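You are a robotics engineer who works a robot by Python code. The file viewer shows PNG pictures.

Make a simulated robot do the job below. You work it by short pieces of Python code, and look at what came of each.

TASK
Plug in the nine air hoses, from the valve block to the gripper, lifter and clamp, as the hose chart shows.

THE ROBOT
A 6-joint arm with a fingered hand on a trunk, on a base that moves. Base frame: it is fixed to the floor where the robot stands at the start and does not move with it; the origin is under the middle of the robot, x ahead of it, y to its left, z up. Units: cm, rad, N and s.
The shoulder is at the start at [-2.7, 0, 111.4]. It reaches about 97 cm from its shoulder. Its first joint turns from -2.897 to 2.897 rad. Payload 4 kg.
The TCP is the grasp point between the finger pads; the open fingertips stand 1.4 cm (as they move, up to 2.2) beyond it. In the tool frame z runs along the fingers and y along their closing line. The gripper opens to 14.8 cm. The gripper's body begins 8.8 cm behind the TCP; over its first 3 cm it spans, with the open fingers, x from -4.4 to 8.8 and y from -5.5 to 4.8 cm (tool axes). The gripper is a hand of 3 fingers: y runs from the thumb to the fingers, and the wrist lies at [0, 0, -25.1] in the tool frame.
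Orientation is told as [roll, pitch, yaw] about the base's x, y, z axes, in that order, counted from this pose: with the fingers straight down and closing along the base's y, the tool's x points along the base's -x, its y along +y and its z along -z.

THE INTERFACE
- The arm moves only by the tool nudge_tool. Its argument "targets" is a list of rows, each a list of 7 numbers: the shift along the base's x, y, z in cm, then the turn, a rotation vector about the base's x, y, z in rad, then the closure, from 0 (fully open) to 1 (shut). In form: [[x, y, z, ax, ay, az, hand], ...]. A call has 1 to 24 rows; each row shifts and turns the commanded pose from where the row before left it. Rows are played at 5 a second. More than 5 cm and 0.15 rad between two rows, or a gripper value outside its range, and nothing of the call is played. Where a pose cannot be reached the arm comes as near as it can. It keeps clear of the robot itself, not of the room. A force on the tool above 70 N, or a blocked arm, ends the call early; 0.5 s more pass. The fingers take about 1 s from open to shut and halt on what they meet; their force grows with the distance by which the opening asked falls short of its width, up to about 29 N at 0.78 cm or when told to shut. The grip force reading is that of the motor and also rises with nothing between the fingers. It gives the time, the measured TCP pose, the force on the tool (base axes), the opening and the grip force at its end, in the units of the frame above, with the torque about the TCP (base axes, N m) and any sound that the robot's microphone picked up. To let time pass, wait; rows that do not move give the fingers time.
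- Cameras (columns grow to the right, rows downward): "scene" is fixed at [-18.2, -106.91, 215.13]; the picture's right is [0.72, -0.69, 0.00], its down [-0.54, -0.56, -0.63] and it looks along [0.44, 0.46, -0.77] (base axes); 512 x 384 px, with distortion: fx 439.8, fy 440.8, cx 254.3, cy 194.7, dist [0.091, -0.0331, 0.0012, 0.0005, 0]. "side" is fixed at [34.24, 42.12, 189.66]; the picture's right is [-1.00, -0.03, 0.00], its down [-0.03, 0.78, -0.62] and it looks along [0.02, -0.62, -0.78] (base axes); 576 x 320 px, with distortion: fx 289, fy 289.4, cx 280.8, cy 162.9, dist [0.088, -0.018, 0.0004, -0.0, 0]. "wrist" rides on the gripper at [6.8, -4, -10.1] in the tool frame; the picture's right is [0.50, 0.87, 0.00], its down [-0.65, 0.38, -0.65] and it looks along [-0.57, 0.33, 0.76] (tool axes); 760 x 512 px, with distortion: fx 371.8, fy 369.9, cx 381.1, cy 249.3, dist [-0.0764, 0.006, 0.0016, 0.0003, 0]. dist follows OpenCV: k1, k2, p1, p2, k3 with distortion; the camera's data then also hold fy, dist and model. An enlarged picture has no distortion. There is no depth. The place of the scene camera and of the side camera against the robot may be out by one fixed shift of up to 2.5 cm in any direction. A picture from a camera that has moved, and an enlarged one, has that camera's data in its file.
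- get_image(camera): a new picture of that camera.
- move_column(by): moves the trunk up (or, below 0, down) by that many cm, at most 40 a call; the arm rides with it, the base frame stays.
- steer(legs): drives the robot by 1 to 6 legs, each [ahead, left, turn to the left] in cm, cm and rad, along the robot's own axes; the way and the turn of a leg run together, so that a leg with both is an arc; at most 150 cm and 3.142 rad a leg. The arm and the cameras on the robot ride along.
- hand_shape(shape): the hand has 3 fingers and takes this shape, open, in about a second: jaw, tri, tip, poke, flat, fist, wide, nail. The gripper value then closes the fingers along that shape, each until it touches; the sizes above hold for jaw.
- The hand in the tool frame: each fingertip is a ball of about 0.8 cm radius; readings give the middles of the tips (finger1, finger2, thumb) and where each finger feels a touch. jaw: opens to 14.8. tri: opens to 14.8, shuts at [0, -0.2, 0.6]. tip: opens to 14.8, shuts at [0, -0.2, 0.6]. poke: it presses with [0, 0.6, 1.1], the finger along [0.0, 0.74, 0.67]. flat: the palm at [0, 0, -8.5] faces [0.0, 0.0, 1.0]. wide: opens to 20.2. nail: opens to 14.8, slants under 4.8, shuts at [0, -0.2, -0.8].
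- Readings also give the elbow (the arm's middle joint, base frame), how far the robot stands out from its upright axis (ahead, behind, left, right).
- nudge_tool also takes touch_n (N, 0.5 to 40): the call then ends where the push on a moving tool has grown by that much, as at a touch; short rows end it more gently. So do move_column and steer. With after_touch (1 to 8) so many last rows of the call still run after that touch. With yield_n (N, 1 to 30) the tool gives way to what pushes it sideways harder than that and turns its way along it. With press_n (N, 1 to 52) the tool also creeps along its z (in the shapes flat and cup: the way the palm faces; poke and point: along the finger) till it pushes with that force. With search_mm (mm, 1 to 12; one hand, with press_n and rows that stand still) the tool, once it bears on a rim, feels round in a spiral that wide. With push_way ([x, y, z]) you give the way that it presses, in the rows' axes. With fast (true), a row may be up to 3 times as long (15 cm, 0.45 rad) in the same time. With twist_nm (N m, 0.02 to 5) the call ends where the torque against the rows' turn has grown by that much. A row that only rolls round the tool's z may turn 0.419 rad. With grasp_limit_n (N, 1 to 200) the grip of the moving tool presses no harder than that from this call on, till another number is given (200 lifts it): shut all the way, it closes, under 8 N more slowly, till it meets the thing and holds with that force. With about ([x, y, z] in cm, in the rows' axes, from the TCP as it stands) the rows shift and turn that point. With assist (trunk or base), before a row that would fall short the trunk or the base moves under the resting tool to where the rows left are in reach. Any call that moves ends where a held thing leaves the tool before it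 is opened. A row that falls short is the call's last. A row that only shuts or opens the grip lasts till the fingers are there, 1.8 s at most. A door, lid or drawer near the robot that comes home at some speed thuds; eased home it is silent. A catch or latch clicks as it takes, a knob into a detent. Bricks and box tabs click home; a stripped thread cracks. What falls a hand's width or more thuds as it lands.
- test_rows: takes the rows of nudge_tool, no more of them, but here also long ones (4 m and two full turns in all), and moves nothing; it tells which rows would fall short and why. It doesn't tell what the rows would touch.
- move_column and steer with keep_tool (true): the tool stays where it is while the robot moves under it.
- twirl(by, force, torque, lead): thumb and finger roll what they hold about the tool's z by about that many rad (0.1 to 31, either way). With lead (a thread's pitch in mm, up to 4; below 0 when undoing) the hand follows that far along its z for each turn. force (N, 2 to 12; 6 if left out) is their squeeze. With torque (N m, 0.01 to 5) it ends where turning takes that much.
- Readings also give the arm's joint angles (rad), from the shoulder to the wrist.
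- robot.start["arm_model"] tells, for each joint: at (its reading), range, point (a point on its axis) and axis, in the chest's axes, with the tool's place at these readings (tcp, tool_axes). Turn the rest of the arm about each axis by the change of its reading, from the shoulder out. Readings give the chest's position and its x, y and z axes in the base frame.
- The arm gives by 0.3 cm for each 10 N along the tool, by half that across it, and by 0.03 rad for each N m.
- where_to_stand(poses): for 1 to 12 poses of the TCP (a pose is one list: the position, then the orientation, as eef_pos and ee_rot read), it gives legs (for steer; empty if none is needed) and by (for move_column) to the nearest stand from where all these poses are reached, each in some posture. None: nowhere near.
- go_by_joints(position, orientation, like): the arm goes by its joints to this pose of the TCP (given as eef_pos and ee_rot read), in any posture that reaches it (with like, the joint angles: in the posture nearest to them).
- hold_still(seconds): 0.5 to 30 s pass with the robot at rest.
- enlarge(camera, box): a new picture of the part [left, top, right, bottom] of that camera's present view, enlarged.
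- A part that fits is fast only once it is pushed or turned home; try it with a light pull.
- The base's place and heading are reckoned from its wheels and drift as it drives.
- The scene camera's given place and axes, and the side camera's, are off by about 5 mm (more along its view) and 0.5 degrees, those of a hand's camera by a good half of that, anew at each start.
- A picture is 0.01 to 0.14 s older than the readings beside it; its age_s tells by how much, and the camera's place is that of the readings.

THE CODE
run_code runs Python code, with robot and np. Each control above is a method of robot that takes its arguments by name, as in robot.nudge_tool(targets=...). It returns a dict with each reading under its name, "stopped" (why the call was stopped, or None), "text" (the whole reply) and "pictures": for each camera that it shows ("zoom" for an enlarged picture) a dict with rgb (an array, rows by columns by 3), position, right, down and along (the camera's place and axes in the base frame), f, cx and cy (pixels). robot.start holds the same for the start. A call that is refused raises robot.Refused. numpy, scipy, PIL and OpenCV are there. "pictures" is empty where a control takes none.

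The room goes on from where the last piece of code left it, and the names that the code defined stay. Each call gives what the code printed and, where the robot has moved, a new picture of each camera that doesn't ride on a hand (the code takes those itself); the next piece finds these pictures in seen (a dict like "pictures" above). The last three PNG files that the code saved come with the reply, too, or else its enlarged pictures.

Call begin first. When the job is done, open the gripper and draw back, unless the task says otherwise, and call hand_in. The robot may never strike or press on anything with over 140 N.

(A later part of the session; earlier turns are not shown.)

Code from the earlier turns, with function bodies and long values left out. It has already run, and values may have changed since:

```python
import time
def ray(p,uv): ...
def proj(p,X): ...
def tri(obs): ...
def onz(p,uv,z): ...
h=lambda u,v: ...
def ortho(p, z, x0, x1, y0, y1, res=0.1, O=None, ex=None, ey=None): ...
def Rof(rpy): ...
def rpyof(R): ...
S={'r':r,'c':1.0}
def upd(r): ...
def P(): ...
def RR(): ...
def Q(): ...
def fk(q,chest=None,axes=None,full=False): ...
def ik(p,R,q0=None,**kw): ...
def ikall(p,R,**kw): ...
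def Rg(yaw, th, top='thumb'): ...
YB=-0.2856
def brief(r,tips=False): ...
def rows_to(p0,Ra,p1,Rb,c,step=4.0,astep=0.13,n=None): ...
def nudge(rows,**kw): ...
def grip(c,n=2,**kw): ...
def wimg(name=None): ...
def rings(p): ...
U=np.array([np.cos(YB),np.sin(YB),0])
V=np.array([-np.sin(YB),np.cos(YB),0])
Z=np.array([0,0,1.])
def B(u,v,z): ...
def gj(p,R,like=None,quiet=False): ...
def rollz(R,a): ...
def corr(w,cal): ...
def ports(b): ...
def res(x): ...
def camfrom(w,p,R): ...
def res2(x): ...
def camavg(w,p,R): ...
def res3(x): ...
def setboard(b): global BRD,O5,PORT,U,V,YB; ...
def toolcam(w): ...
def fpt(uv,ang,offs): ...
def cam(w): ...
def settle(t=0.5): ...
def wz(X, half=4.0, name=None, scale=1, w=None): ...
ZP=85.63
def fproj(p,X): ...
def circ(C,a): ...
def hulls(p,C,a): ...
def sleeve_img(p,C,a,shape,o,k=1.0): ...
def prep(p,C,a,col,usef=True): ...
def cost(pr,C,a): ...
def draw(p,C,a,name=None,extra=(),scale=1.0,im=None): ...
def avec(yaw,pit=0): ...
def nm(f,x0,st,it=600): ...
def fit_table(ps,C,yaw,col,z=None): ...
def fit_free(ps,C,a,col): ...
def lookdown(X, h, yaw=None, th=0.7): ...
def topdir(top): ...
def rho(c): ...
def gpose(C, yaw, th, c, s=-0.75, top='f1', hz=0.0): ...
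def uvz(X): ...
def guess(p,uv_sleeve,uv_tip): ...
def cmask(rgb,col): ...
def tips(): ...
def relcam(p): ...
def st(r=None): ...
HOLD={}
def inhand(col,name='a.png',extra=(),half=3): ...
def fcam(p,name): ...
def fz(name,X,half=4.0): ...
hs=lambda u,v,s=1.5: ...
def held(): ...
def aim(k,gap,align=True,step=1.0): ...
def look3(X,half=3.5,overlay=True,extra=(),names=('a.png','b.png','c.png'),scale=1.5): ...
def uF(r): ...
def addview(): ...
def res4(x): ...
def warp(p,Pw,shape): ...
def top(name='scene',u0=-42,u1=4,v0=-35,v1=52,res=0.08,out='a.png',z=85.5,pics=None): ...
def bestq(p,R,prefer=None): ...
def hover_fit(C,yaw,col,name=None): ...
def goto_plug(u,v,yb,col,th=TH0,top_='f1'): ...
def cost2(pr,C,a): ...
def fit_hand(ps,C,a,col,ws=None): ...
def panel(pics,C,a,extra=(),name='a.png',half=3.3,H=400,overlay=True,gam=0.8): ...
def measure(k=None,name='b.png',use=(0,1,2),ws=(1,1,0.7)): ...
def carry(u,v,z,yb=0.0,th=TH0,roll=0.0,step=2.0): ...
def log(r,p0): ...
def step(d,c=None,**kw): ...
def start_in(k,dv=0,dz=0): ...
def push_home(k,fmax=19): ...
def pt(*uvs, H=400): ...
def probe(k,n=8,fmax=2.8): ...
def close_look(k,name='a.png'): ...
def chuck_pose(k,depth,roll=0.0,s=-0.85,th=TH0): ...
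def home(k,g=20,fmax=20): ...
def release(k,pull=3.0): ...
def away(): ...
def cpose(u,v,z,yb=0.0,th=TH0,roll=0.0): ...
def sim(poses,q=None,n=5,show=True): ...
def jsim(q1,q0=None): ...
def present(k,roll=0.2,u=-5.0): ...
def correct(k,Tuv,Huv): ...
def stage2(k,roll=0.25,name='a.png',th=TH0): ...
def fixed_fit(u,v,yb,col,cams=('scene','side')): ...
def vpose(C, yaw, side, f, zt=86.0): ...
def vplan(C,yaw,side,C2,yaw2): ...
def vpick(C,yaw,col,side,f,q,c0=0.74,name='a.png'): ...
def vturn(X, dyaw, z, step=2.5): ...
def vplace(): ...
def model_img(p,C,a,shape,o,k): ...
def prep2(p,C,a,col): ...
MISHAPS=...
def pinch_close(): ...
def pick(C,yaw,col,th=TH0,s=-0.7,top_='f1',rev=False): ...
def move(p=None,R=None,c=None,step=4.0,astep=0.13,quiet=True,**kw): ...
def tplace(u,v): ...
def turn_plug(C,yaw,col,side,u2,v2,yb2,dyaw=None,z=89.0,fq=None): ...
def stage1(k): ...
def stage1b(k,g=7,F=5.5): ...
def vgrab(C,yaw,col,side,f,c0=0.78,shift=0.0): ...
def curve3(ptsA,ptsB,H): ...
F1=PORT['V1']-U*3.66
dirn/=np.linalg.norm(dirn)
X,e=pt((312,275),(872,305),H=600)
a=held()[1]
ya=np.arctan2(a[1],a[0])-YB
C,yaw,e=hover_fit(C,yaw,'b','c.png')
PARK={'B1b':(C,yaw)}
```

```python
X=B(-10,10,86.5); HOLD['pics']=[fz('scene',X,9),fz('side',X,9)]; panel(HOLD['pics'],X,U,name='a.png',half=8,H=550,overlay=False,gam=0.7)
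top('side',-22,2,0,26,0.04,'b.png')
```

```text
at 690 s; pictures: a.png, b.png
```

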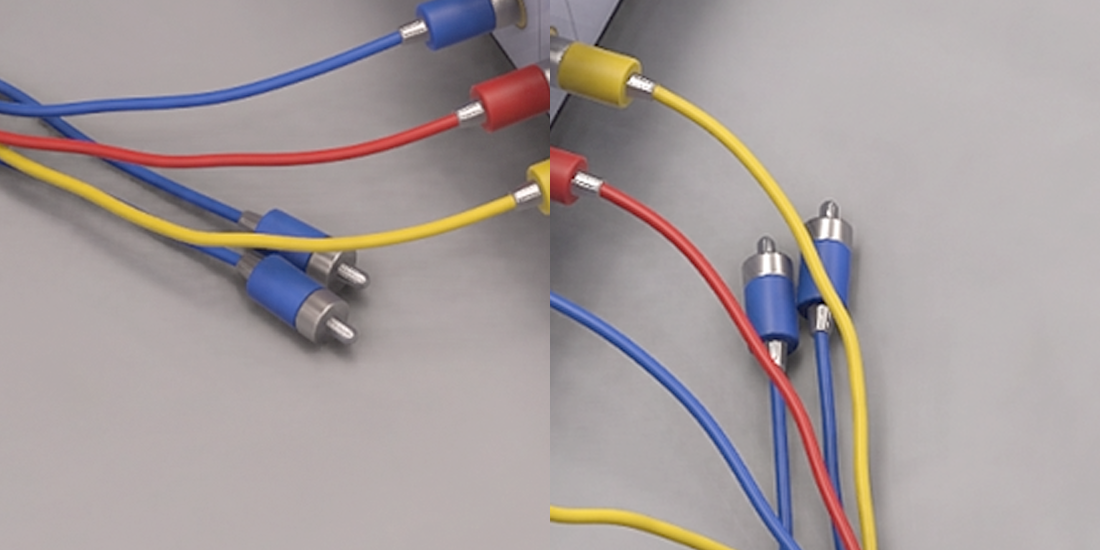

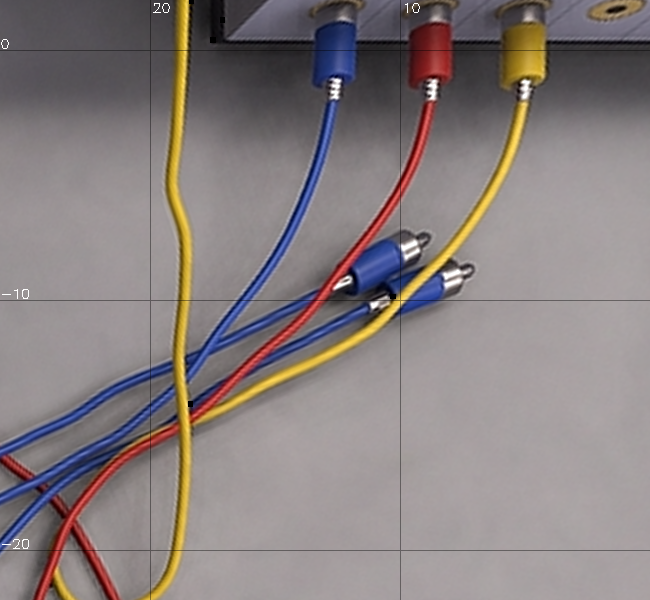

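```python
T2,_=pt((352,335),(829,203),H=550); E2,_=pt((240,263),(821,333),H=550); T1,_=pt((366,280),(765,240),H=550); E1,_=pt((243,217),(778,366),H=550)
for T,E in ((T2,E2),(T1,E1)): print(uvz(T),uvz(E),np.linalg.norm(T-E))
def slide_out(T,E,dist,side=0.0):
    a=T-E; a[2]=0; a/=np.linalg.norm(a); X=T-a*1.35; X[2]=ZP+0.75
    R=Rg(YB+1.85,0.3,'f1'); M=np.array([0,0,0.6])-0.36*topdir('f1')
    p=X+Z*0.8-R@M
    if np.linalg.norm(P()-p)>18:
        gj(p+a*7+Z*10-U*3,R,quiet=True)
    grip(1.0,2,grasp_limit_n=4); move(p+a*5+Z*0.5,R,step=2); move(p+Z*0.5,R,step=0.7,touch_n=3)
    r=move(p-Z*0.8,R,step=0.2,touch_n=1.5); print(tips()[:,2],r.get('touch'))
    HOLD['pics']=[fz('scene',X,8),fz('side',X,8),relcam(wz(X,5))]; panel(HOLD['pics'],X,U,name='a.png',half=6,overlay=False,gam=0.7)
    d=a+side*np.cross(Z,a); n=int(dist/0.5)
    r=nudge([list(d*0.5)+[0,0,0,1.0]]*n,press_n=2.0,push_way=[0,0,-1]); st(); print(tips()[:,2])
    move(P()+Z*3,step=1); move(P()+Z*3+a*6,step=2)
    X=X+a*3; HOLD['pics']=[fz('scene',X,11),fz('side',X,11)]; panel(HOLD['pics'],X,U,name='b.png',half=10,H=500,overlay=False,gam=0.7)
slide_out(T2,E2,9,side=-0.45)
```

```text
[-8.864  7.348 85.896] [-10.446  11.475  85.794] 4.421479558204665
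[-7.558  9.102 85.834] [-9.697 12.94  85.926] 4.3944894023072285
STOP stopped in row 4: the force on the tool changed by as much as was asked; the commanded pos [-9.318  8.727 88.15 ] [0.469 0.872 0.2  ]
[87.658 87.386 87.508] None
pos=[48.79, -31.77, 87.1] F=[0.5, 0.5, -0.2] w=0.0 gf=4.0 tips=[[0.62, 0.33, 0.73], [-0.6, 0.37, 0.7], [0.03, -0.81, 0.55]] touch=None
[86.61  86.336 86.459]
at 707 s; pictures: scene, side, a.png, b.png
```

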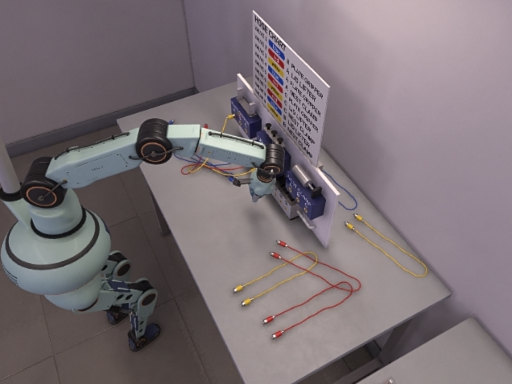

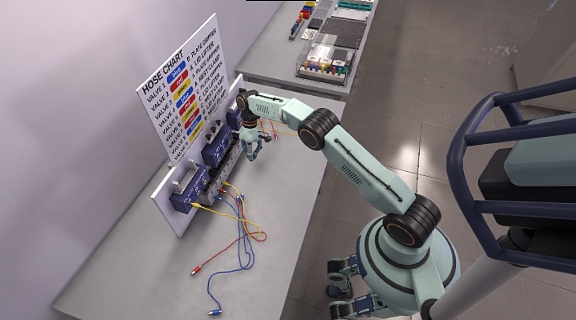

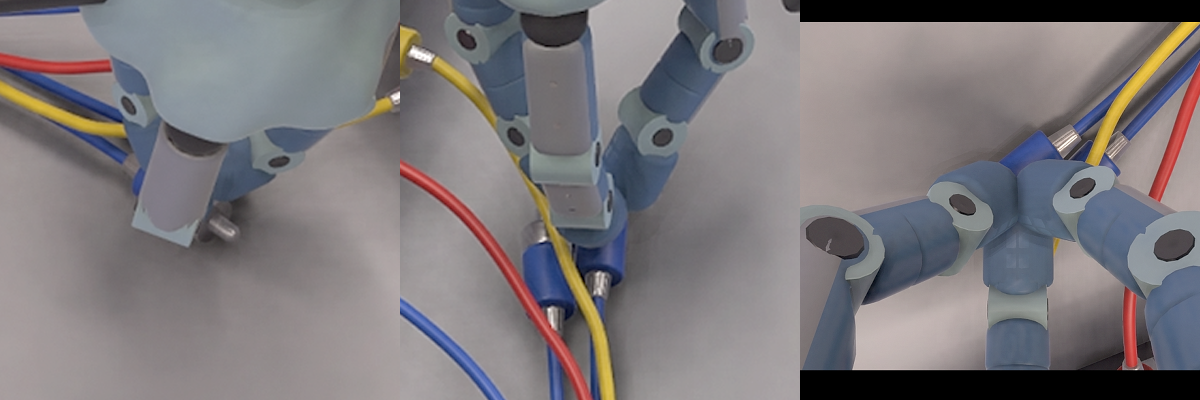

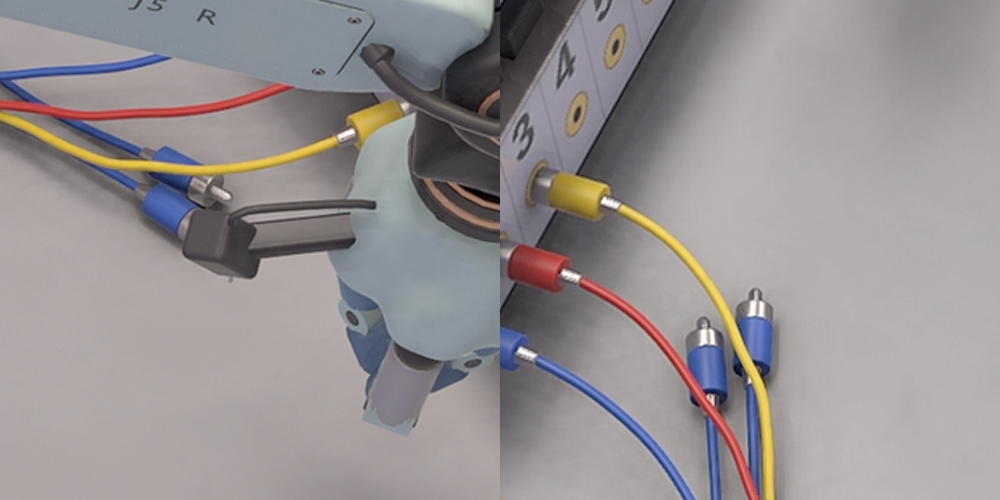

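```python
print(uvz(P())); move(P()-U*6+Z*3-V*3)
C2,y2=fixed_fit(-10.1,9.0,-1.25,'b',cams=('side',)); 
def slide_out(C,yaw,dist,side=0.0,fn=3.0):
    a=avec(yaw); X=C+a*0.8; X[2]=ZP+0.75
    R=Rg(YB+1.7,0.3,'f1'); M=np.array([0,0,0.6])-0.36*topdir('f1')
    p=X+Z*0.8-R@M
    grip(1.0,2,grasp_limit_n=4); move(p-V*6-U*1+Z*0.5,R,step=2); move(p+Z*0.5,R,step=0.7,touch_n=4); move(p+Z*0.1,R)
    r=nudge([[0,0,0,0,0,0,1.0]]*5,press_n=fn,push_way=[0,0,-1]); st(); print(tips()[:,2])
    HOLD['pics']=[fz('scene',X,8),fz('side',X,8),relcam(wz(X,5))]; panel(HOLD['pics'],X,U,name='a.png',half=6,overlay=False,gam=0.7)
    d=a+side*np.cross(Z,a); n=int(dist/0.4)
    r=nudge([list(d*0.4)+[0,0,0,1.0]]*n,press_n=fn,push_way=[0,0,-1]); st(); print(tips()[:,2])
    move(P()+Z*3,step=1); move(P()+Z*4-V*7-U*3,step=2)
    X=X+a*3; HOLD['pics']=[fz('scene',X,11),fz('side',X,11)]; panel(HOLD['pics'],X,U,name='b.png',half=10,H=500,overlay=False,gam=0.7)
slide_out(C2,y2,8,side=-0.3)
```

```text
[-7.93  -6.842 93.13 ]
fixed fit [-9.806  9.185 85.63 ] yaw_b -1.22 err 0.90
pos=[51.91, -22.27, 88.08] F=[-0.39, 0.09, 2.44] w=0.0 gf=4.1 tips=[[0.62, 0.33, 0.73], [-0.6, 0.37, 0.7], [0.03, -0.81, 0.55]] touch=None
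[87.588 87.312 87.444]
pos=[49.93, -30.31, 86.74] F=[0.5, 1.2, 3.5] w=0.0 gf=4.1 tips=[[0.62, 0.33, 0.73], [-0.6, 0.37, 0.7], [-0.05, -0.72, 0.67]] touch=None
[86.248 85.972 85.982]
at 722 s; pictures: scene, side, a.png, b.png
```

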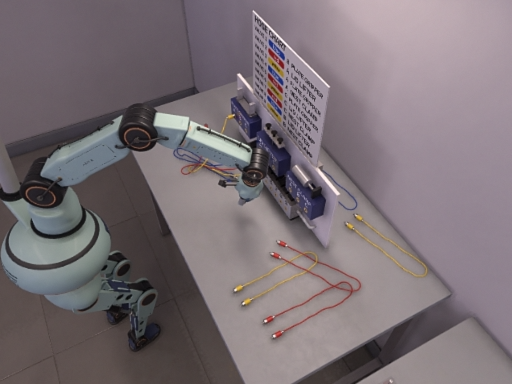

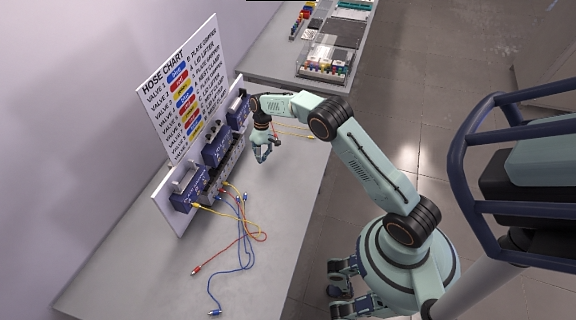

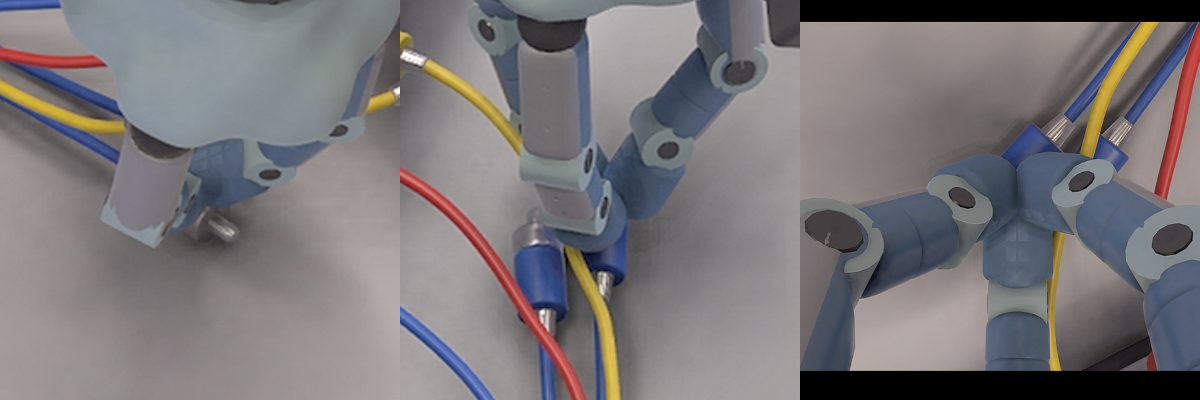

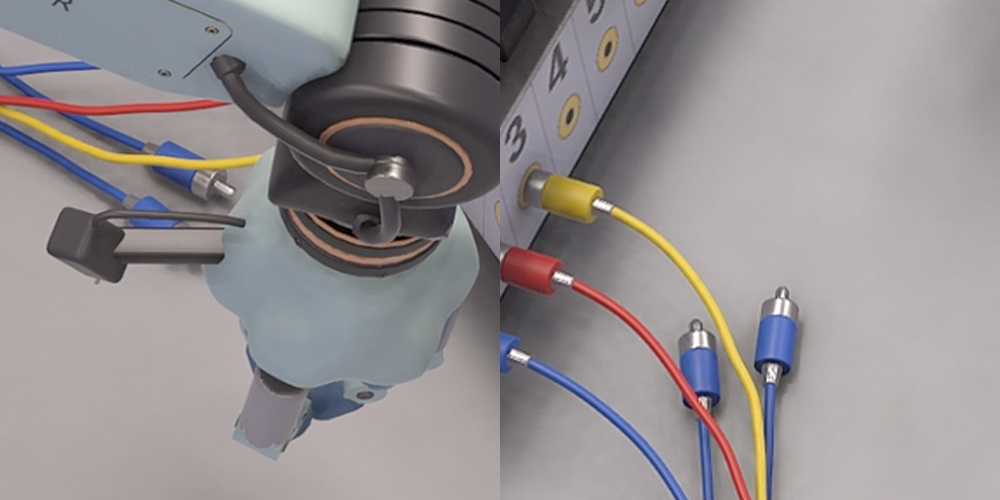

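```python
def fork(C,yaw,col,hy=None,th=0.45,s=0.8):
    hy=yaw+np.pi if hy is None else hy
    X=C+avec(yaw)*s; p,R=gpose(X,hy,th,0.84,s=0,hz=0.3)
    move(p-avec(hy)*4.5+Z*2,R,c=0.78,step=2); move(p-avec(hy)*4.0+Z*0.5,R)
    C,yaw,e=hover_fit(C,yaw,col,'a.png')
    if e>0.35: print('bad fit'); return None
    X=C+avec(yaw)*s; p,R=gpose(X,hy,th,0.84,s=0,hz=0.3)
    move(p-avec(hy)*3+Z*0.35,R,c=0.805); move(p+Z*0.35,R,step=0.5,touch_n=4)
    r=nudge([[0,0,0,0,0,0,0.805]]*5,press_n=3,push_way=[0,0,-1]); print(tips()[:,2])
    for c in (0.84,0.87,0.91): r=nudge([[0,0,0,0,0,0,c]]*4,press_n=3,push_way=[0,0,-1],grasp_limit_n=4.5)
    st(); HOLD['C']=RR().T@(C-P()); HOLD['a']=RR().T@avec(yaw); HOLD['col']=col; HOLD['z']=P()[2]
    HOLD['pics']=[fz('scene',X,8),fz('side',X,8),relcam(wz(X,5))]; panel(HOLD['pics'],X,U,name='b.png',half=6,overlay=False,gam=0.7)
    return C,yaw
C2,y2=fixed_fit(-11.3,8.5,-1.35,'b',cams=('side',))
res_=fork(C2,y2,'b')
```

```text
fixed fit [-10.877   8.656  85.63 ] yaw_b -1.30 err 0.07
plug uvz [-10.699   8.761  85.63 ] yaw_b -1.28 err 0.143
[87.408 85.984 85.949]
pos=[50.72, -22.16, 86.89] F=[-0.12, -0.23, 2.78] w=2.19 gf=3.8 tips=[[1.33, 0.87, 0.38], [-1.23, 0.74, 0.37], [0.01, -1.6, 0.54]] touch=[[1.08, 0.7, 1.15], [-0.96, 0.21, 0.57], [-0.27, -1.14, 0.59]]
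at 732 s; pictures: scene, side, a.png, b.png
```

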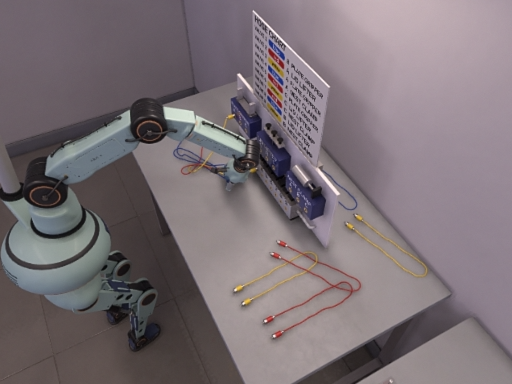

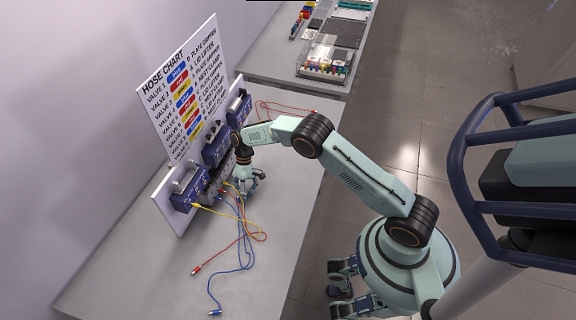

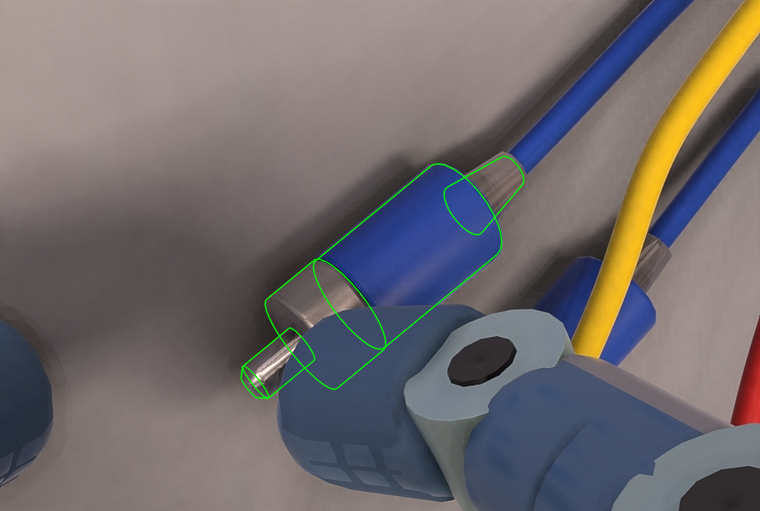

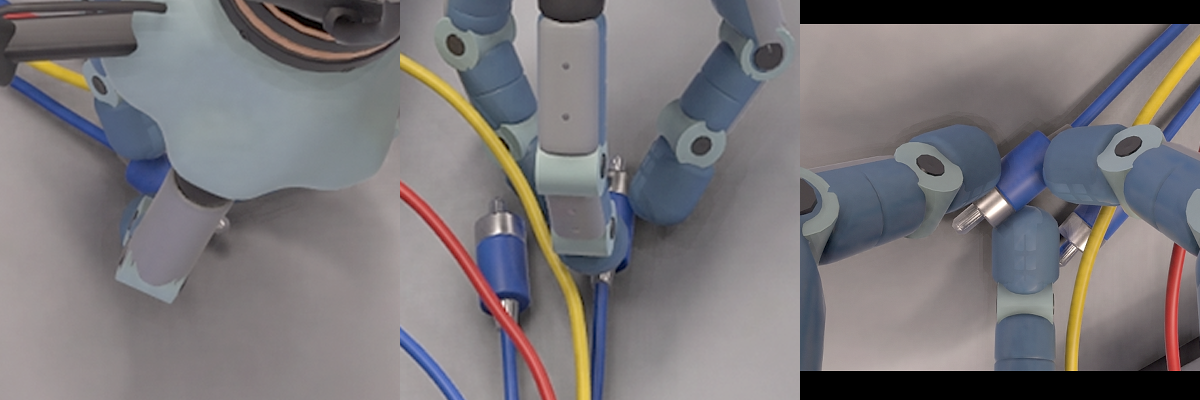

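```python
move(P()+Z*0.5,step=0.3); move(P()-V*6-U*1+Z*0.3,step=0.8); st(); move(P()-V*6-U*8+Z*0.5,step=1.0); st()
C,yaw=tplace(-29,-9); C,yaw,e=hover_fit(C,yaw,'b'); PARK['B2']=(C,yaw)
move(P()+Z*10)
top('side',-36,4,-16,42,0.06,'b.png')
```

```text
pos=[48.2, -27.58, 87.51] F=[0.3, 0.0, -0.3] w=1.82 gf=3.6 tips=[[1.34, 0.69, 0.51], [-1.22, 0.71, 0.51], [0.01, -1.6, 0.54]] touch=[[1.13, 0.63, 1.22], [-1.02, 0.17, 0.69], [-0.33, -1.14, 0.78]]
pos=[38.91, -30.79, 88.06] F=[-0.5, 0.1, -0.4] w=1.82 gf=2.8 tips=[[1.34, 0.69, 0.51], [-1.22, 0.71, 0.51], [0.01, -1.6, 0.54]] touch=[[1.09, 0.54, 1.19], [-1.01, 0.2, 0.63], [-0.23, -1.13, 0.87]]
pos=[28.16, -33.99, 86.95] F=[-0.8, 0.6, 1.9] w=1.63 gf=3.4 tips=[[1.34, 0.62, 0.48], [-1.22, 0.71, 0.51], [0.07, -1.63, 0.61]] touch=[[1.01, 0.52, 1.34], [-0.93, 0.21, 0.68], [-0.28, -1.06, 0.87]] STOP stopped in row 8: the force on the tool changed by as much as was aske
plug uvz [-28.745  -8.928  85.63 ] yaw_b -1.73 err 0.015
at 746 s; pictures: scene, side, b.png
```

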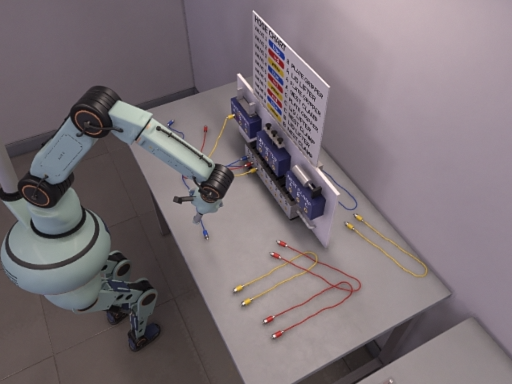

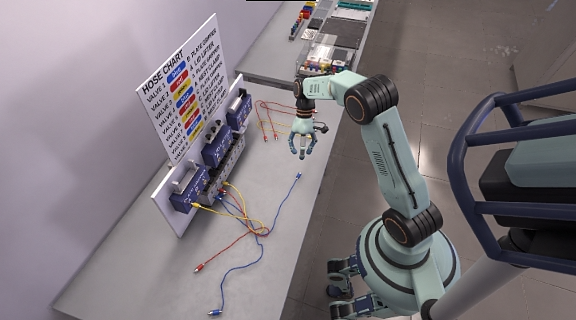

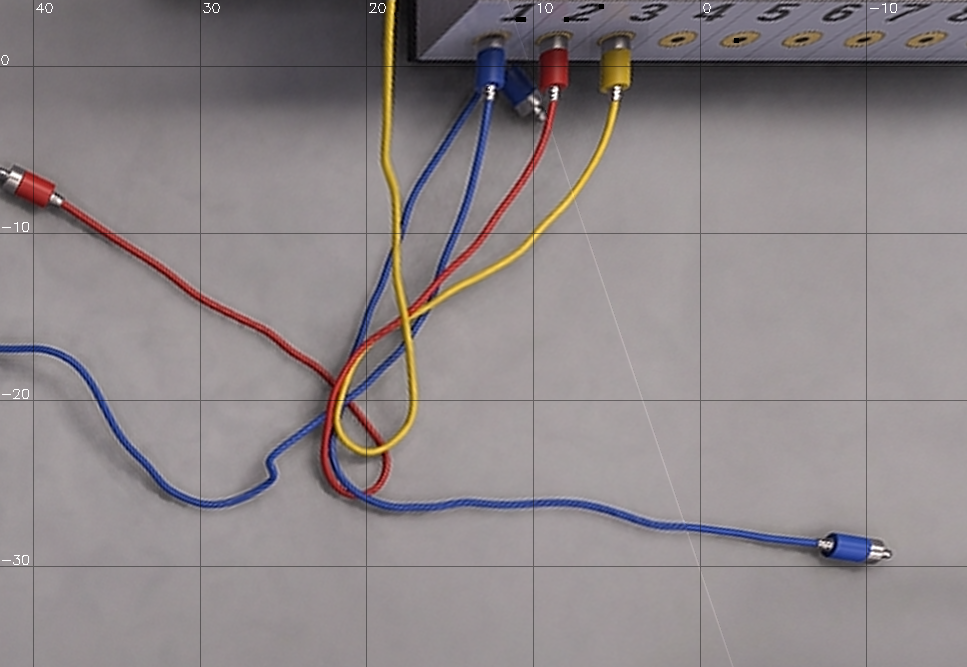

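```python
C,yaw=PARK['B2']; best=None
for side in (1,-1):
    for f in ('f1','thumb','f2'):
        p,R=vpose(C,yaw,side,f)
        for q in ikall(p+Z*8,R):
            if abs(q[4])<1: print(side,f,q); 
            if abs(q[4])<1 and (best is None or abs(q[6]+1.7)<best[0]): best=(abs(q[6]+1.7),side,f,q)
_,side,f,q=best
ok=vpick(C,yaw,'b',side,f,q); print(ok)
if ok:
    vturn(B(-30,-6,0),-0.2,96,step=1.5); vturn(B(-38,10,0),-0.5,101,step=2); vturn(B(-42,35,0),-0.7,101,step=2); st(); print(Q())
    for X in [B(-44,45,101),B(-45,52,101)]:
        r=move(X,step=1.0,touch_n=2.5); settle(); st()
        if r['stopped']: break
    X=B(-14,22,88); HOLD['pics']=[fz('scene',X,18),fz('side',X,18)]; panel(HOLD['pics'],X,U,name='b.png',half=16,H=550,overlay=False,gam=0.8)
```

```text
1 f1 [0.852 0.363 0.    1.969 0.163 0.722 0.528]
1 thumb [0.852 0.363 0.    1.969 0.163 0.722 2.622]
1 f2 [ 0.852  0.363  0.     1.968  0.163  0.722 -1.567]
-1 f1 [ 0.845  0.378  0.     1.94   0.16   0.734 -2.603]
-1 thumb [ 0.845  0.378  0.     1.94   0.16   0.734 -0.509]
-1 f2 [0.845 0.378 0.    1.941 0.16  0.734 1.586]
plug uvz [-28.857  -8.983  85.63 ] yaw_b -1.73 err 0.016
touch [85.925 85.94  85.996] [[2.1, 1.59, 1.47], [-2.22, 1.24, 1.49], None]
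pos=[28.33, -33.59, 86.54] F=[0.39, -0.79, 2.63] w=1.61 gf=6.5 tips=[[1.17, 0.55, 0.38], [-1.54, 0.96, 0.61], [0.05, -1.34, 0.49]] touch=[[0.5, 0.79, 0.51], [-1.26, 0.67, 0.92], [-0.09, -0.84, 0.61]]
pos=[28.08, -33.65, 88.82] F=[0.16, -0.21, 0.06] w=1.62 gf=4.4 tips=[[1.1, 0.71, 0.5], [-1.6, 1.02, 0.58], [0.05, -1.34, 0.49]] touch=[[0.46, 0.84, 0.59], [-1.0, 0.78, 0.65], [-0.19, -0.95, 0.64]]
True
pos=[28.51, 12.25, 100.75] F=[1.3, 0.8, 0.0] w=1.55 gf=5.7 tips=[[1.18, 0.7, 0.58], [-1.42, 0.94, 0.57], [0.03, -1.36, 0.5]] touch=[[0.61, 0.93, 0.6], [-0.99, 0.81, 0.63], [-0.21, -0.74, 0.62]]
[-0.405 -0.045  0.     2.295 -0.087  0.763  1.269]
pos=[29.45, 22.59, 101.15] F=[0.06, -0.2, -0.42] w=1.56 gf=5.6 tips=[[1.06, 0.63, 0.54], [-1.42, 0.94, 0.57], [0.03, -1.36, 0.5]] touch=[[0.61, 0.87, 0.56], [-0.95, 0.78, 0.7], [-0.25, -0.81, 0.59]]
pos=[30.55, 29.5, 100.88] F=[0.04, -0.41, -0.3] w=1.59 gf=6.0 tips=[[1.07, 0.71, 0.36], [-1.33, 0.98, 0.53], [0.0, -1.2, 0.5]] touch=[[0.61, 0.91, 0.57], [-0.98, 0.8, 0.75], [-0.41, -0.77, 0.55]]
at 776 s; pictures: scene, side, a.png, b.png
```

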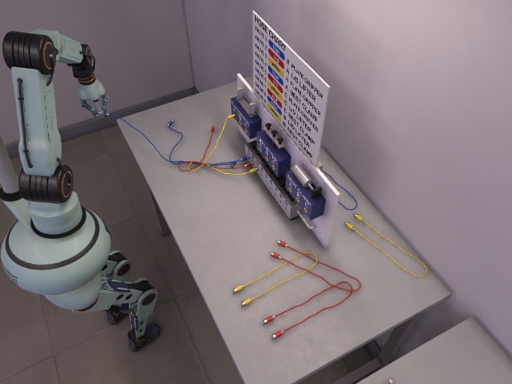

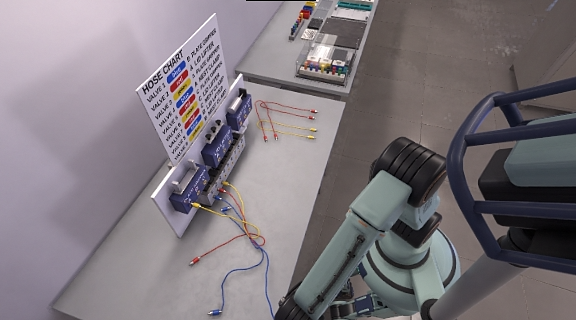

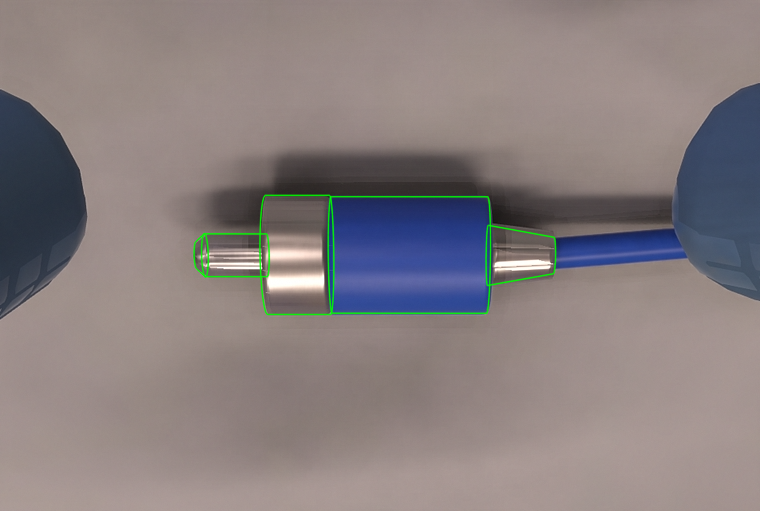

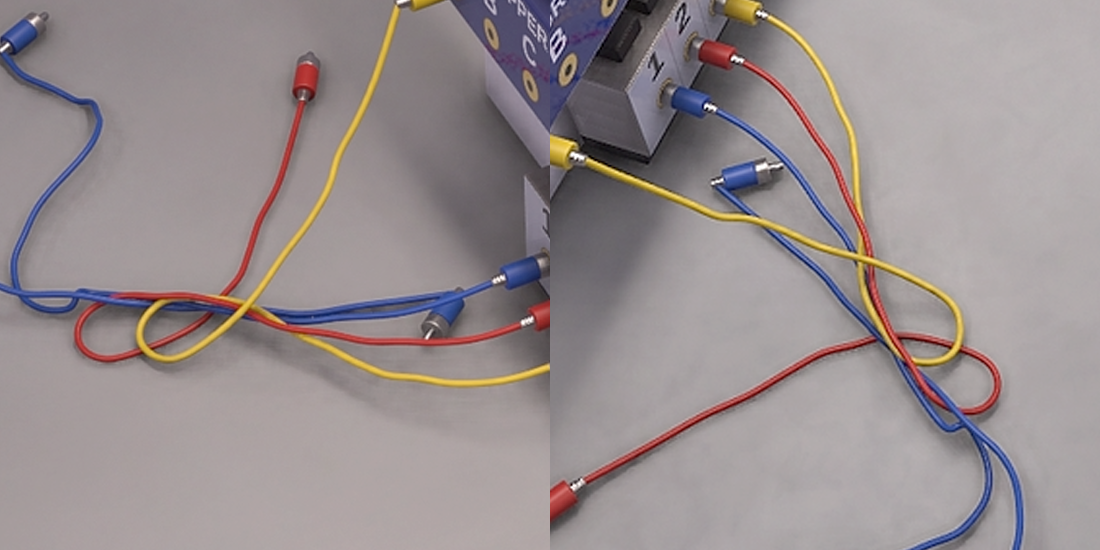

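```python
for X in [B(-48,58,103),B(-51,64,105),B(-53,70,108)]:
    r=move(X,step=0.8,touch_n=2.5); settle(); st()
    if r['stopped']: break
X=B(-20,28,88); HOLD['pics']=[fz('scene',X,18),fz('side',X,18)]; panel(HOLD['pics'],X,U,name='b.png',half=16,H=550,overlay=False,gam=0.8)
```

```text
STOP stopped in row 1: the held thing left the tool; the commanded pose is now the measured one [-44.997  52.075 100.89 ] [-0.987  0.852  0.2  ]
pos=[30.55, 29.5, 100.89] F=[-0.03, -0.29, -0.45] w=0.0 gf=6.2 tips=[[0.57, 0.34, 0.78], [-0.72, 0.38, 0.68], [-0.03, -0.58, 0.7]] touch=None
at 784 s; pictures: scene, side, b.png
```

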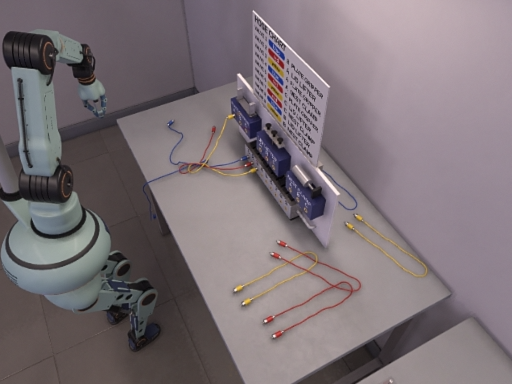

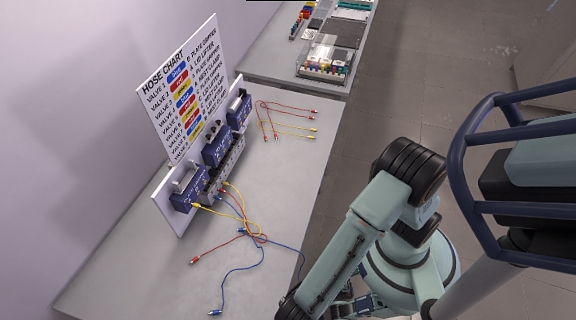

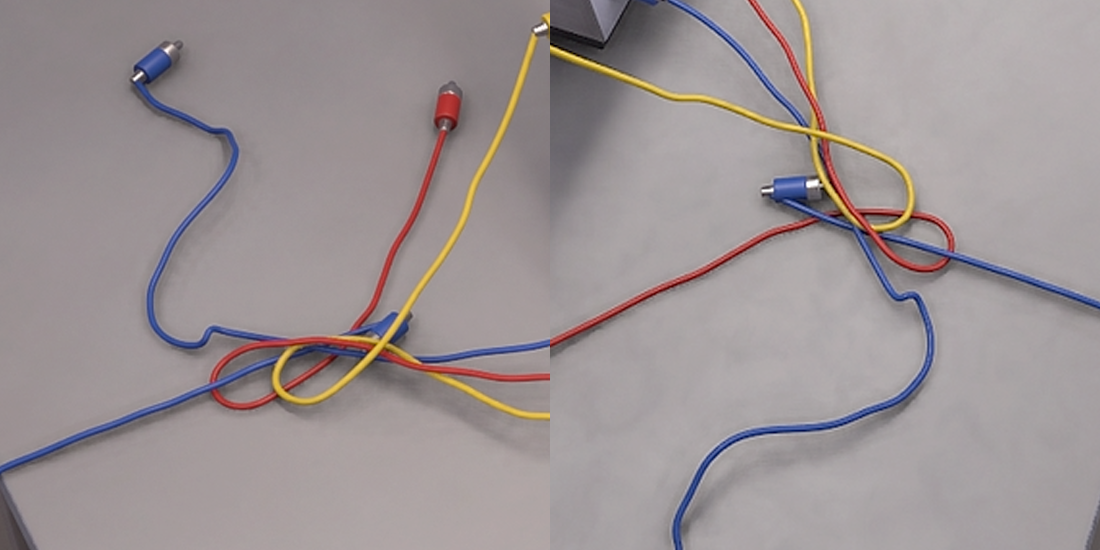

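```python
MISHAPS.append('blue plug (V4 hose) crept out of the fingers beyond the table edge and hung by its hose')
X=B(-40,25,80); HOLD['pics']=[fz('scene',X,22),fz('side',X,22)]; panel(HOLD['pics'],X,U,name='b.png',half=20,H=600,overlay=False,gam=0.7)
```

```text
at 789 s; pictures: b.png
```

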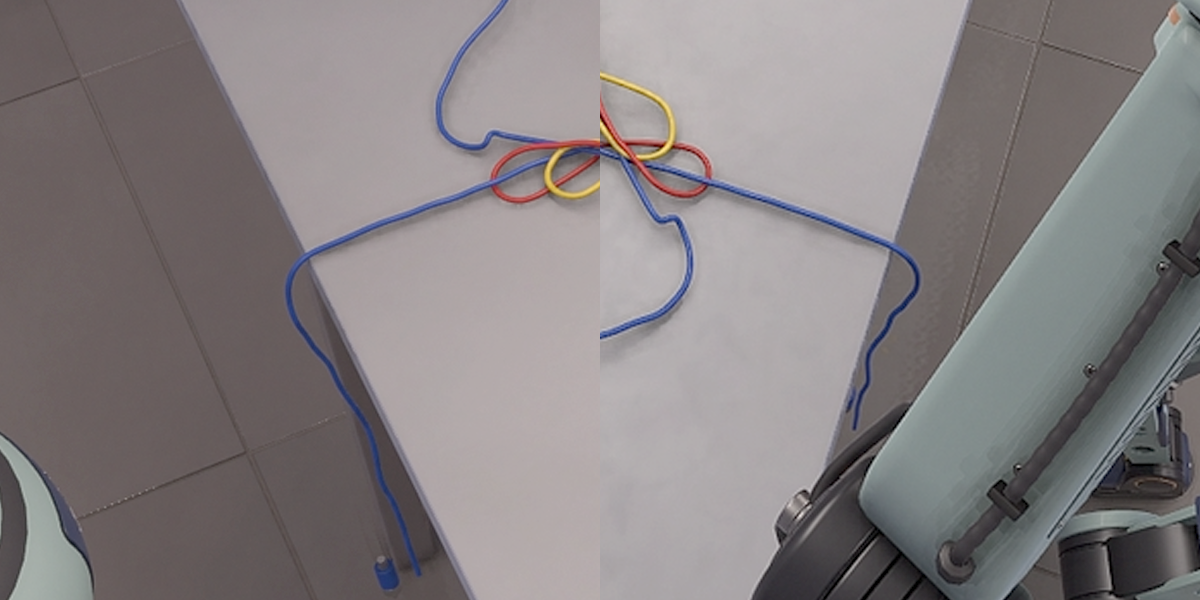

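```python
Xp,e=pt((387,572),(851,402),H=600); print(uvz(Xp),e)
settle(8)
HOLD['pics']=[fz('scene',Xp,8),fz('side',Xp,8)]; panel(HOLD['pics'],Xp,U,name='a.png',half=7,H=500,overlay=False,gam=0.6)
settle(1)
X=B(-40,25,78); HOLD['pics']=[fz('scene',X,24),fz('side',X,24)]; panel(HOLD['pics'],X,U,name='b.png',half=22,H=600,overlay=False,gam=0.7)
```

```text
[-38.449  23.389  49.596] [1.45, 1.45]
Traceback (most recent call last):
  File "code94", line 6, in <module>
    X=B(-40,25,78); HOLD['pics']=[fz('scene',X,24),fz('side',X,24)]; panel(HOLD['pics'],X,U,name='b.png',half=22,H=600,overlay=False,gam=0.7)
                                                   ~~^^^^^^^^^^^^^
  File "code27", line 15, in fz
    p=robot.enlarge(camera=name,box=[int(uv[0]-hw),int(uv[1]-hh),int(uv[0]+hw)+1,int(uv[1]+hh)+1])['pictures']['zoom']
      ~~~~~~~~~~~~~^^^^^^^^^^^^^^^^^^^^^^^^^^^^^^^^^^^^^^^^^^^^^^^^^^^^^^^^^^^^^^^^^^^^^^^^^^^^^^^
Refused: 327 is not a number from 0 to 320
at 806 s; pictures: scene, side, a.png
```

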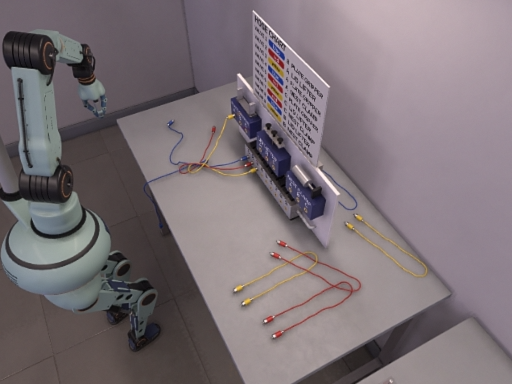

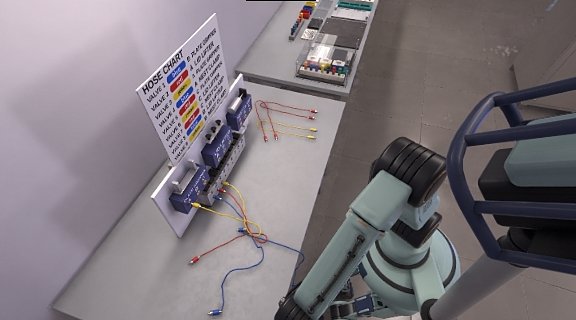

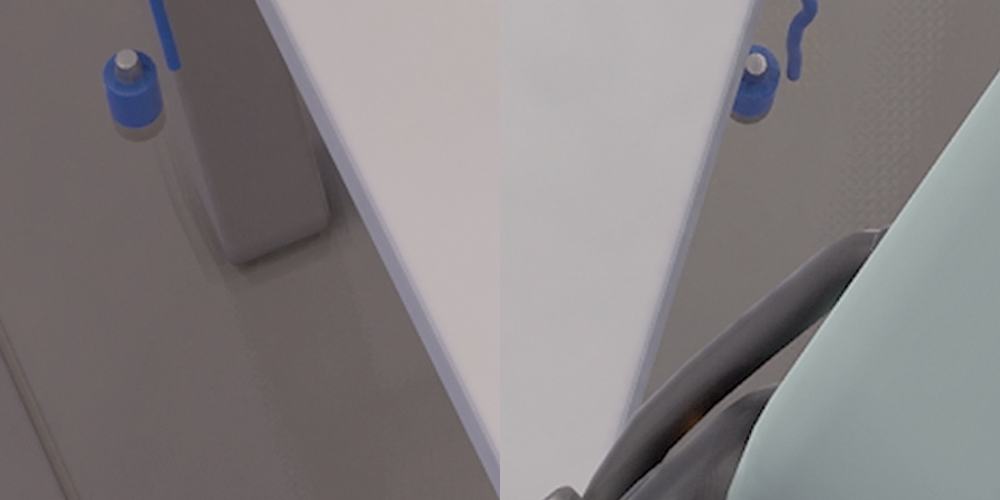

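```python
def fz(name,X,half=4.0):
    base=fcam(robot.start['pictures'][name],name); uv=fproj(base,np.array([X],float))[0]; d=(X-base['position'])@base['along']
    H,W=base['rgb'].shape[:2]; hh=min(half*base['f']/d,H/2-1); hw=min(hh*W/H,W/2-1); u=np.clip(uv[0],hw,W-hw-1); v=np.clip(uv[1],hh,H-hh-1)
    p=robot.enlarge(camera=name,box=[int(u-hw),int(v-hh),int(u+hw)+1,int(v+hh)+1])['pictures']['zoom']
    return fcam(p,name)
fr=[]
for i in range(5): fr.append(fz('scene',Xp+Z*4,9)); time.sleep(0.15)
panel(fr,Xp+Z*4,U,name='a.png',half=8,H=240,overlay=False,gam=0.6)
X=B(-40,25,83); HOLD['pics']=[fz('scene',X,10),fz('side',X,10)]; panel(HOLD['pics'],X,U,name='b.png',half=9,H=550,overlay=False,gam=0.7)
```

```text
at 811 s; pictures: a.png, b.png
```

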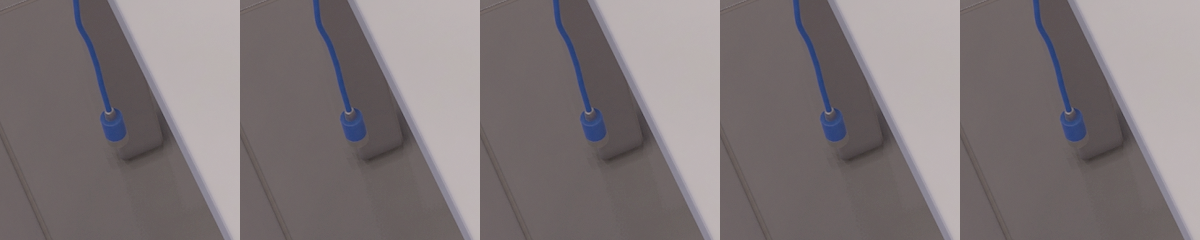

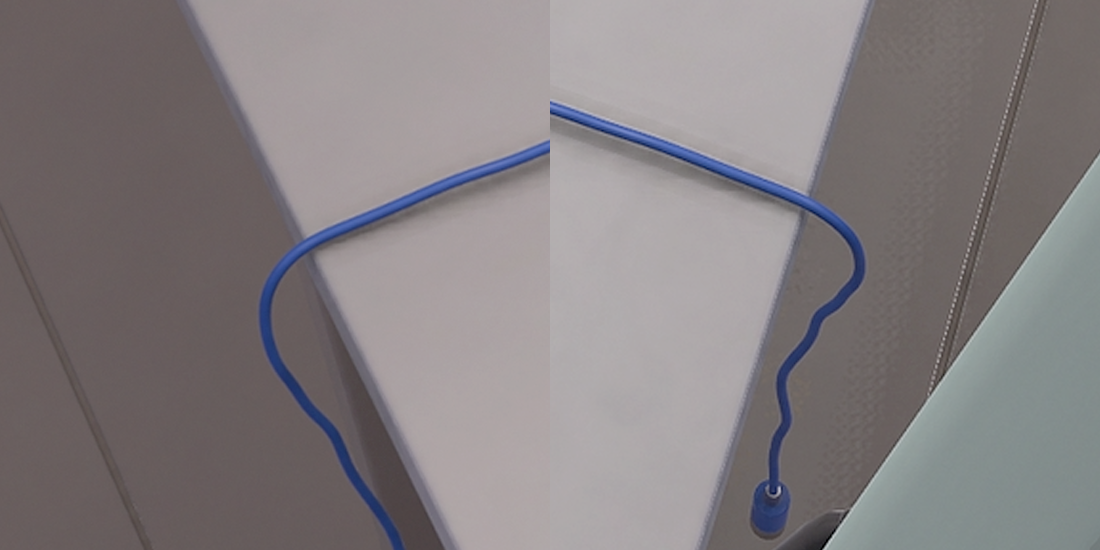

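```python
cb=curve3([(540,150),(450,183),(380,215),(312,243),(285,265),(268,295),(265,325),(275,358),(300,392),(325,425),(350,470),(390,530)],[(550,107),(650,141),(750,178),(808,202),(840,225),(856,250),(859,270),(848,293),(820,318),(812,340),(783,378),(786,418),(775,455),(773,490)],550)
print(S['r']['stands out'],S['r']['chest position'])
```

```text
(540, 150) [-30.81  23.57  85.76] 0.05
(450, 183) [-33.88  23.61  85.73] 0.08
(380, 215) [-36.41  23.61  85.46] 0.01
(312, 243) [-38.77  23.7   85.24] 0.05
(285, 265) [-39.74  23.76  84.64] 0.0
(268, 295) [-40.33  25.62  81.52] 0.0
(265, 325) [-40.88  23.94  82.07] 0.0
(275, 358) [-40.92  23.63  80.72] 0.01
(300, 392) [-40.59  22.66  79.8 ] 0.0
(325, 425) [-39.99  23.87  76.38] 0.0
(350, 470) [-39.6   24.09  73.46] 0.0
(390, 530) [-39.36  19.94  74.76] 0.03
[36.4, 28.5, 40.1, 26.0] [-5.59, 0.07, 111.84]
at 811 s; pictures: none, as the robot has not moved
```

```python
upd(robot.hand_shape(shape='nail')); S['c']=0; grip(0.8,2)
Xh=B(-32.3,23.6,85.75); sols=[]
for f in ('f1','thumb','f2'):
    for sd in (1,-1):
        R=Rg(YB+sd*np.pi/2,0,f)
        for q in ikall(Xh+Z*8,R):
            if abs(q[4])<1: sols.append((abs(q[6]),f,sd,q))
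_,f,sd,q=min(sols,key=lambda x:x[0]); print(f,sd,q); R=Rg(YB+sd*np.pi/2,0,f); p=Xh-V*sd*0.3
gj(p+Z*12,R,like=q,quiet=True); move(p+Z*2.0,R,step=2); settle(); st()
HOLD['pics']=[fz('scene',Xh,8),fz('side',Xh,8),relcam(wz(Xh,5))]; panel(HOLD['pics'],Xh,U,name='a.png',half=6,overlay=False,gam=0.7)
r=move(p-Z*1.5,R,step=0.3,touch_n=2.5); print(tips()[:,2],r.get('touch'))
r=nudge([[0,0,0,0,0,0,0.8]]*3,press_n=3,push_way=[0,0,-1])
r=nudge([[0,0,0,0,0,0,1.0]]*4,press_n=3,push_way=[0,0,-1],grasp_limit_n=6); st(); print(tips()[:,2])
r=move(P()+Z*1.6,step=0.5); settle(); st()
HOLD['pics']=[fz('scene',Xh,8),fz('side',Xh,8),relcam(wz(Xh+Z*1.5,4))]; panel(HOLD['pics'],Xh+Z*1.5,U,name='b.png',half=6,overlay=False,gam=0.7)
```

```text
f1 1 [ 0.042  0.173  0.     2.253  0.011  0.573 -0.283]
pos=[34.45, -1.83, 87.83] F=[0.04, 0.44, -0.11] w=3.05 gf=0.0 tips=[[1.99, 1.07, -0.75], [-2.05, 1.18, -0.81], [-0.01, -2.3, -0.85]] touch=None
STOP stopped in row 11: the force on the tool changed by as much as was asked; the commanded po [-32.049  23.429  85.   ] [ 0.182 -0.259  1.6  ]
[85.743 85.789 85.848] [[1.64, 1.03, 0.01], [-1.69, 0.76, -0.03], None]
pos=[34.7, -1.64, 85.18] F=[0.26, -0.15, 3.92] w=0.03 gf=4.7 tips=[[0.74, 0.49, -0.77], [-0.83, 0.46, -0.6], [-0.05, -1.0, -0.71]] touch=[[0.56, 0.41, 0.14], [-0.67, 0.43, 0.15], [-0.06, -0.63, 0.09]]
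[85.952 85.776 85.892]
pos=[34.63, -1.5, 86.36] F=[0.05, -0.11, -0.44] w=0.07 gf=5.9 tips=[[0.66, 0.41, -0.77], [-0.62, 0.41, -0.77], [-0.02, -0.91, -0.84]] touch=None
at 829 s; pictures: scene, side, a.png, b.png
```

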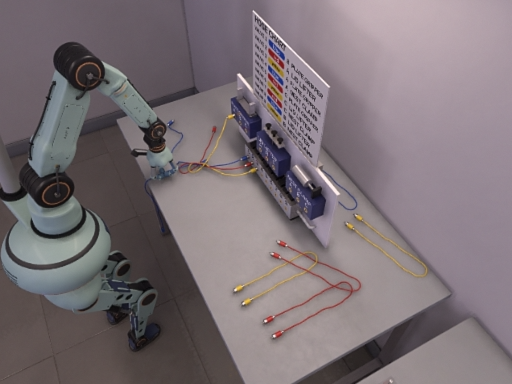

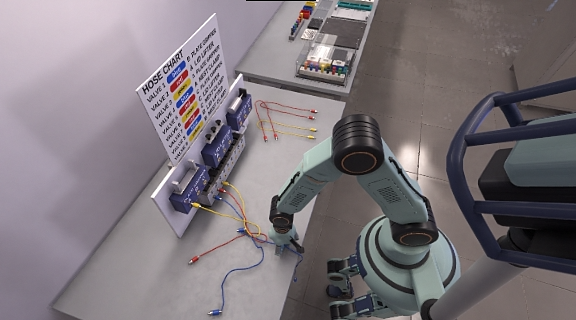

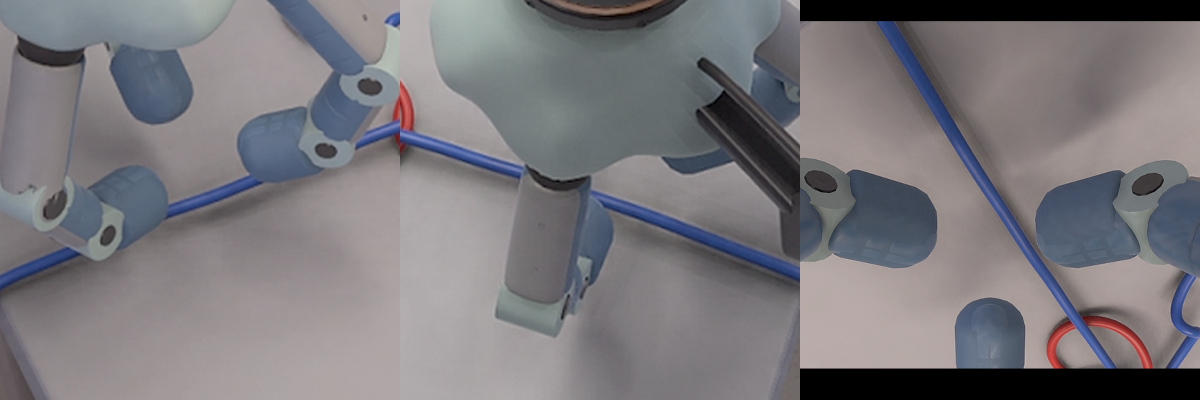

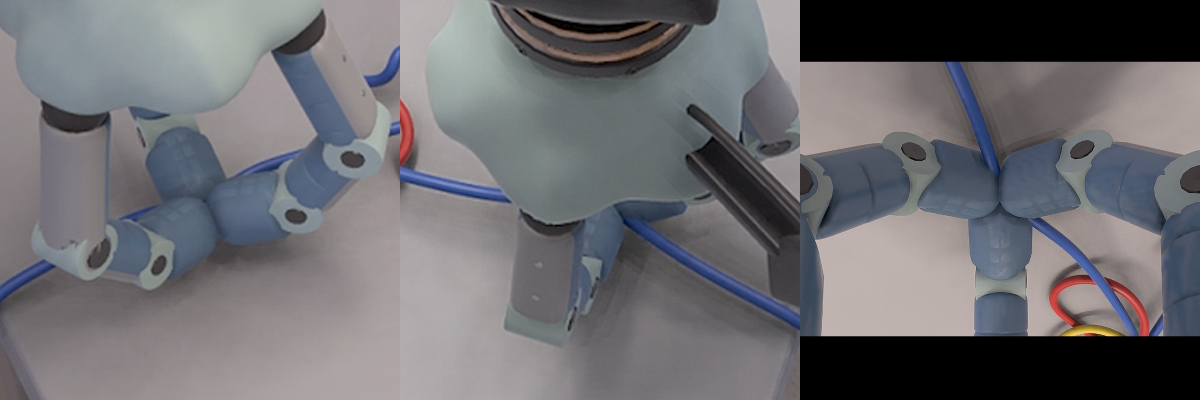

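```python
r=move(B(-30,23,92),step=0.8); st()
r=move(B(-25,21,103),step=1.0); settle(); st()
X=B(-28,23,88); HOLD['pics']=[fz('scene',X,24),fz('side',X,24)]; panel(HOLD['pics'],X,U,name='b.png',half=22,H=550,overlay=False,gam=0.7); wz(P(),3,'a.png');
```

```text
pos=[36.48, -2.78, 92.01] F=[-0.2, 0.3, -0.6] w=0.06 gf=6.3 tips=[[0.72, 0.34, -0.83], [-0.68, 0.37, -0.81], [-0.02, -0.91, -0.84]] touch=None
pos=[40.88, -5.9, 103.14] F=[-0.05, 0.05, -0.09] w=0.06 gf=6.4 tips=[[0.71, 0.33, -0.78], [-0.68, 0.37, -0.81], [-0.02, -0.91, -0.84]] touch=None
at 843 s; pictures: scene, side, b.png, a.png
```

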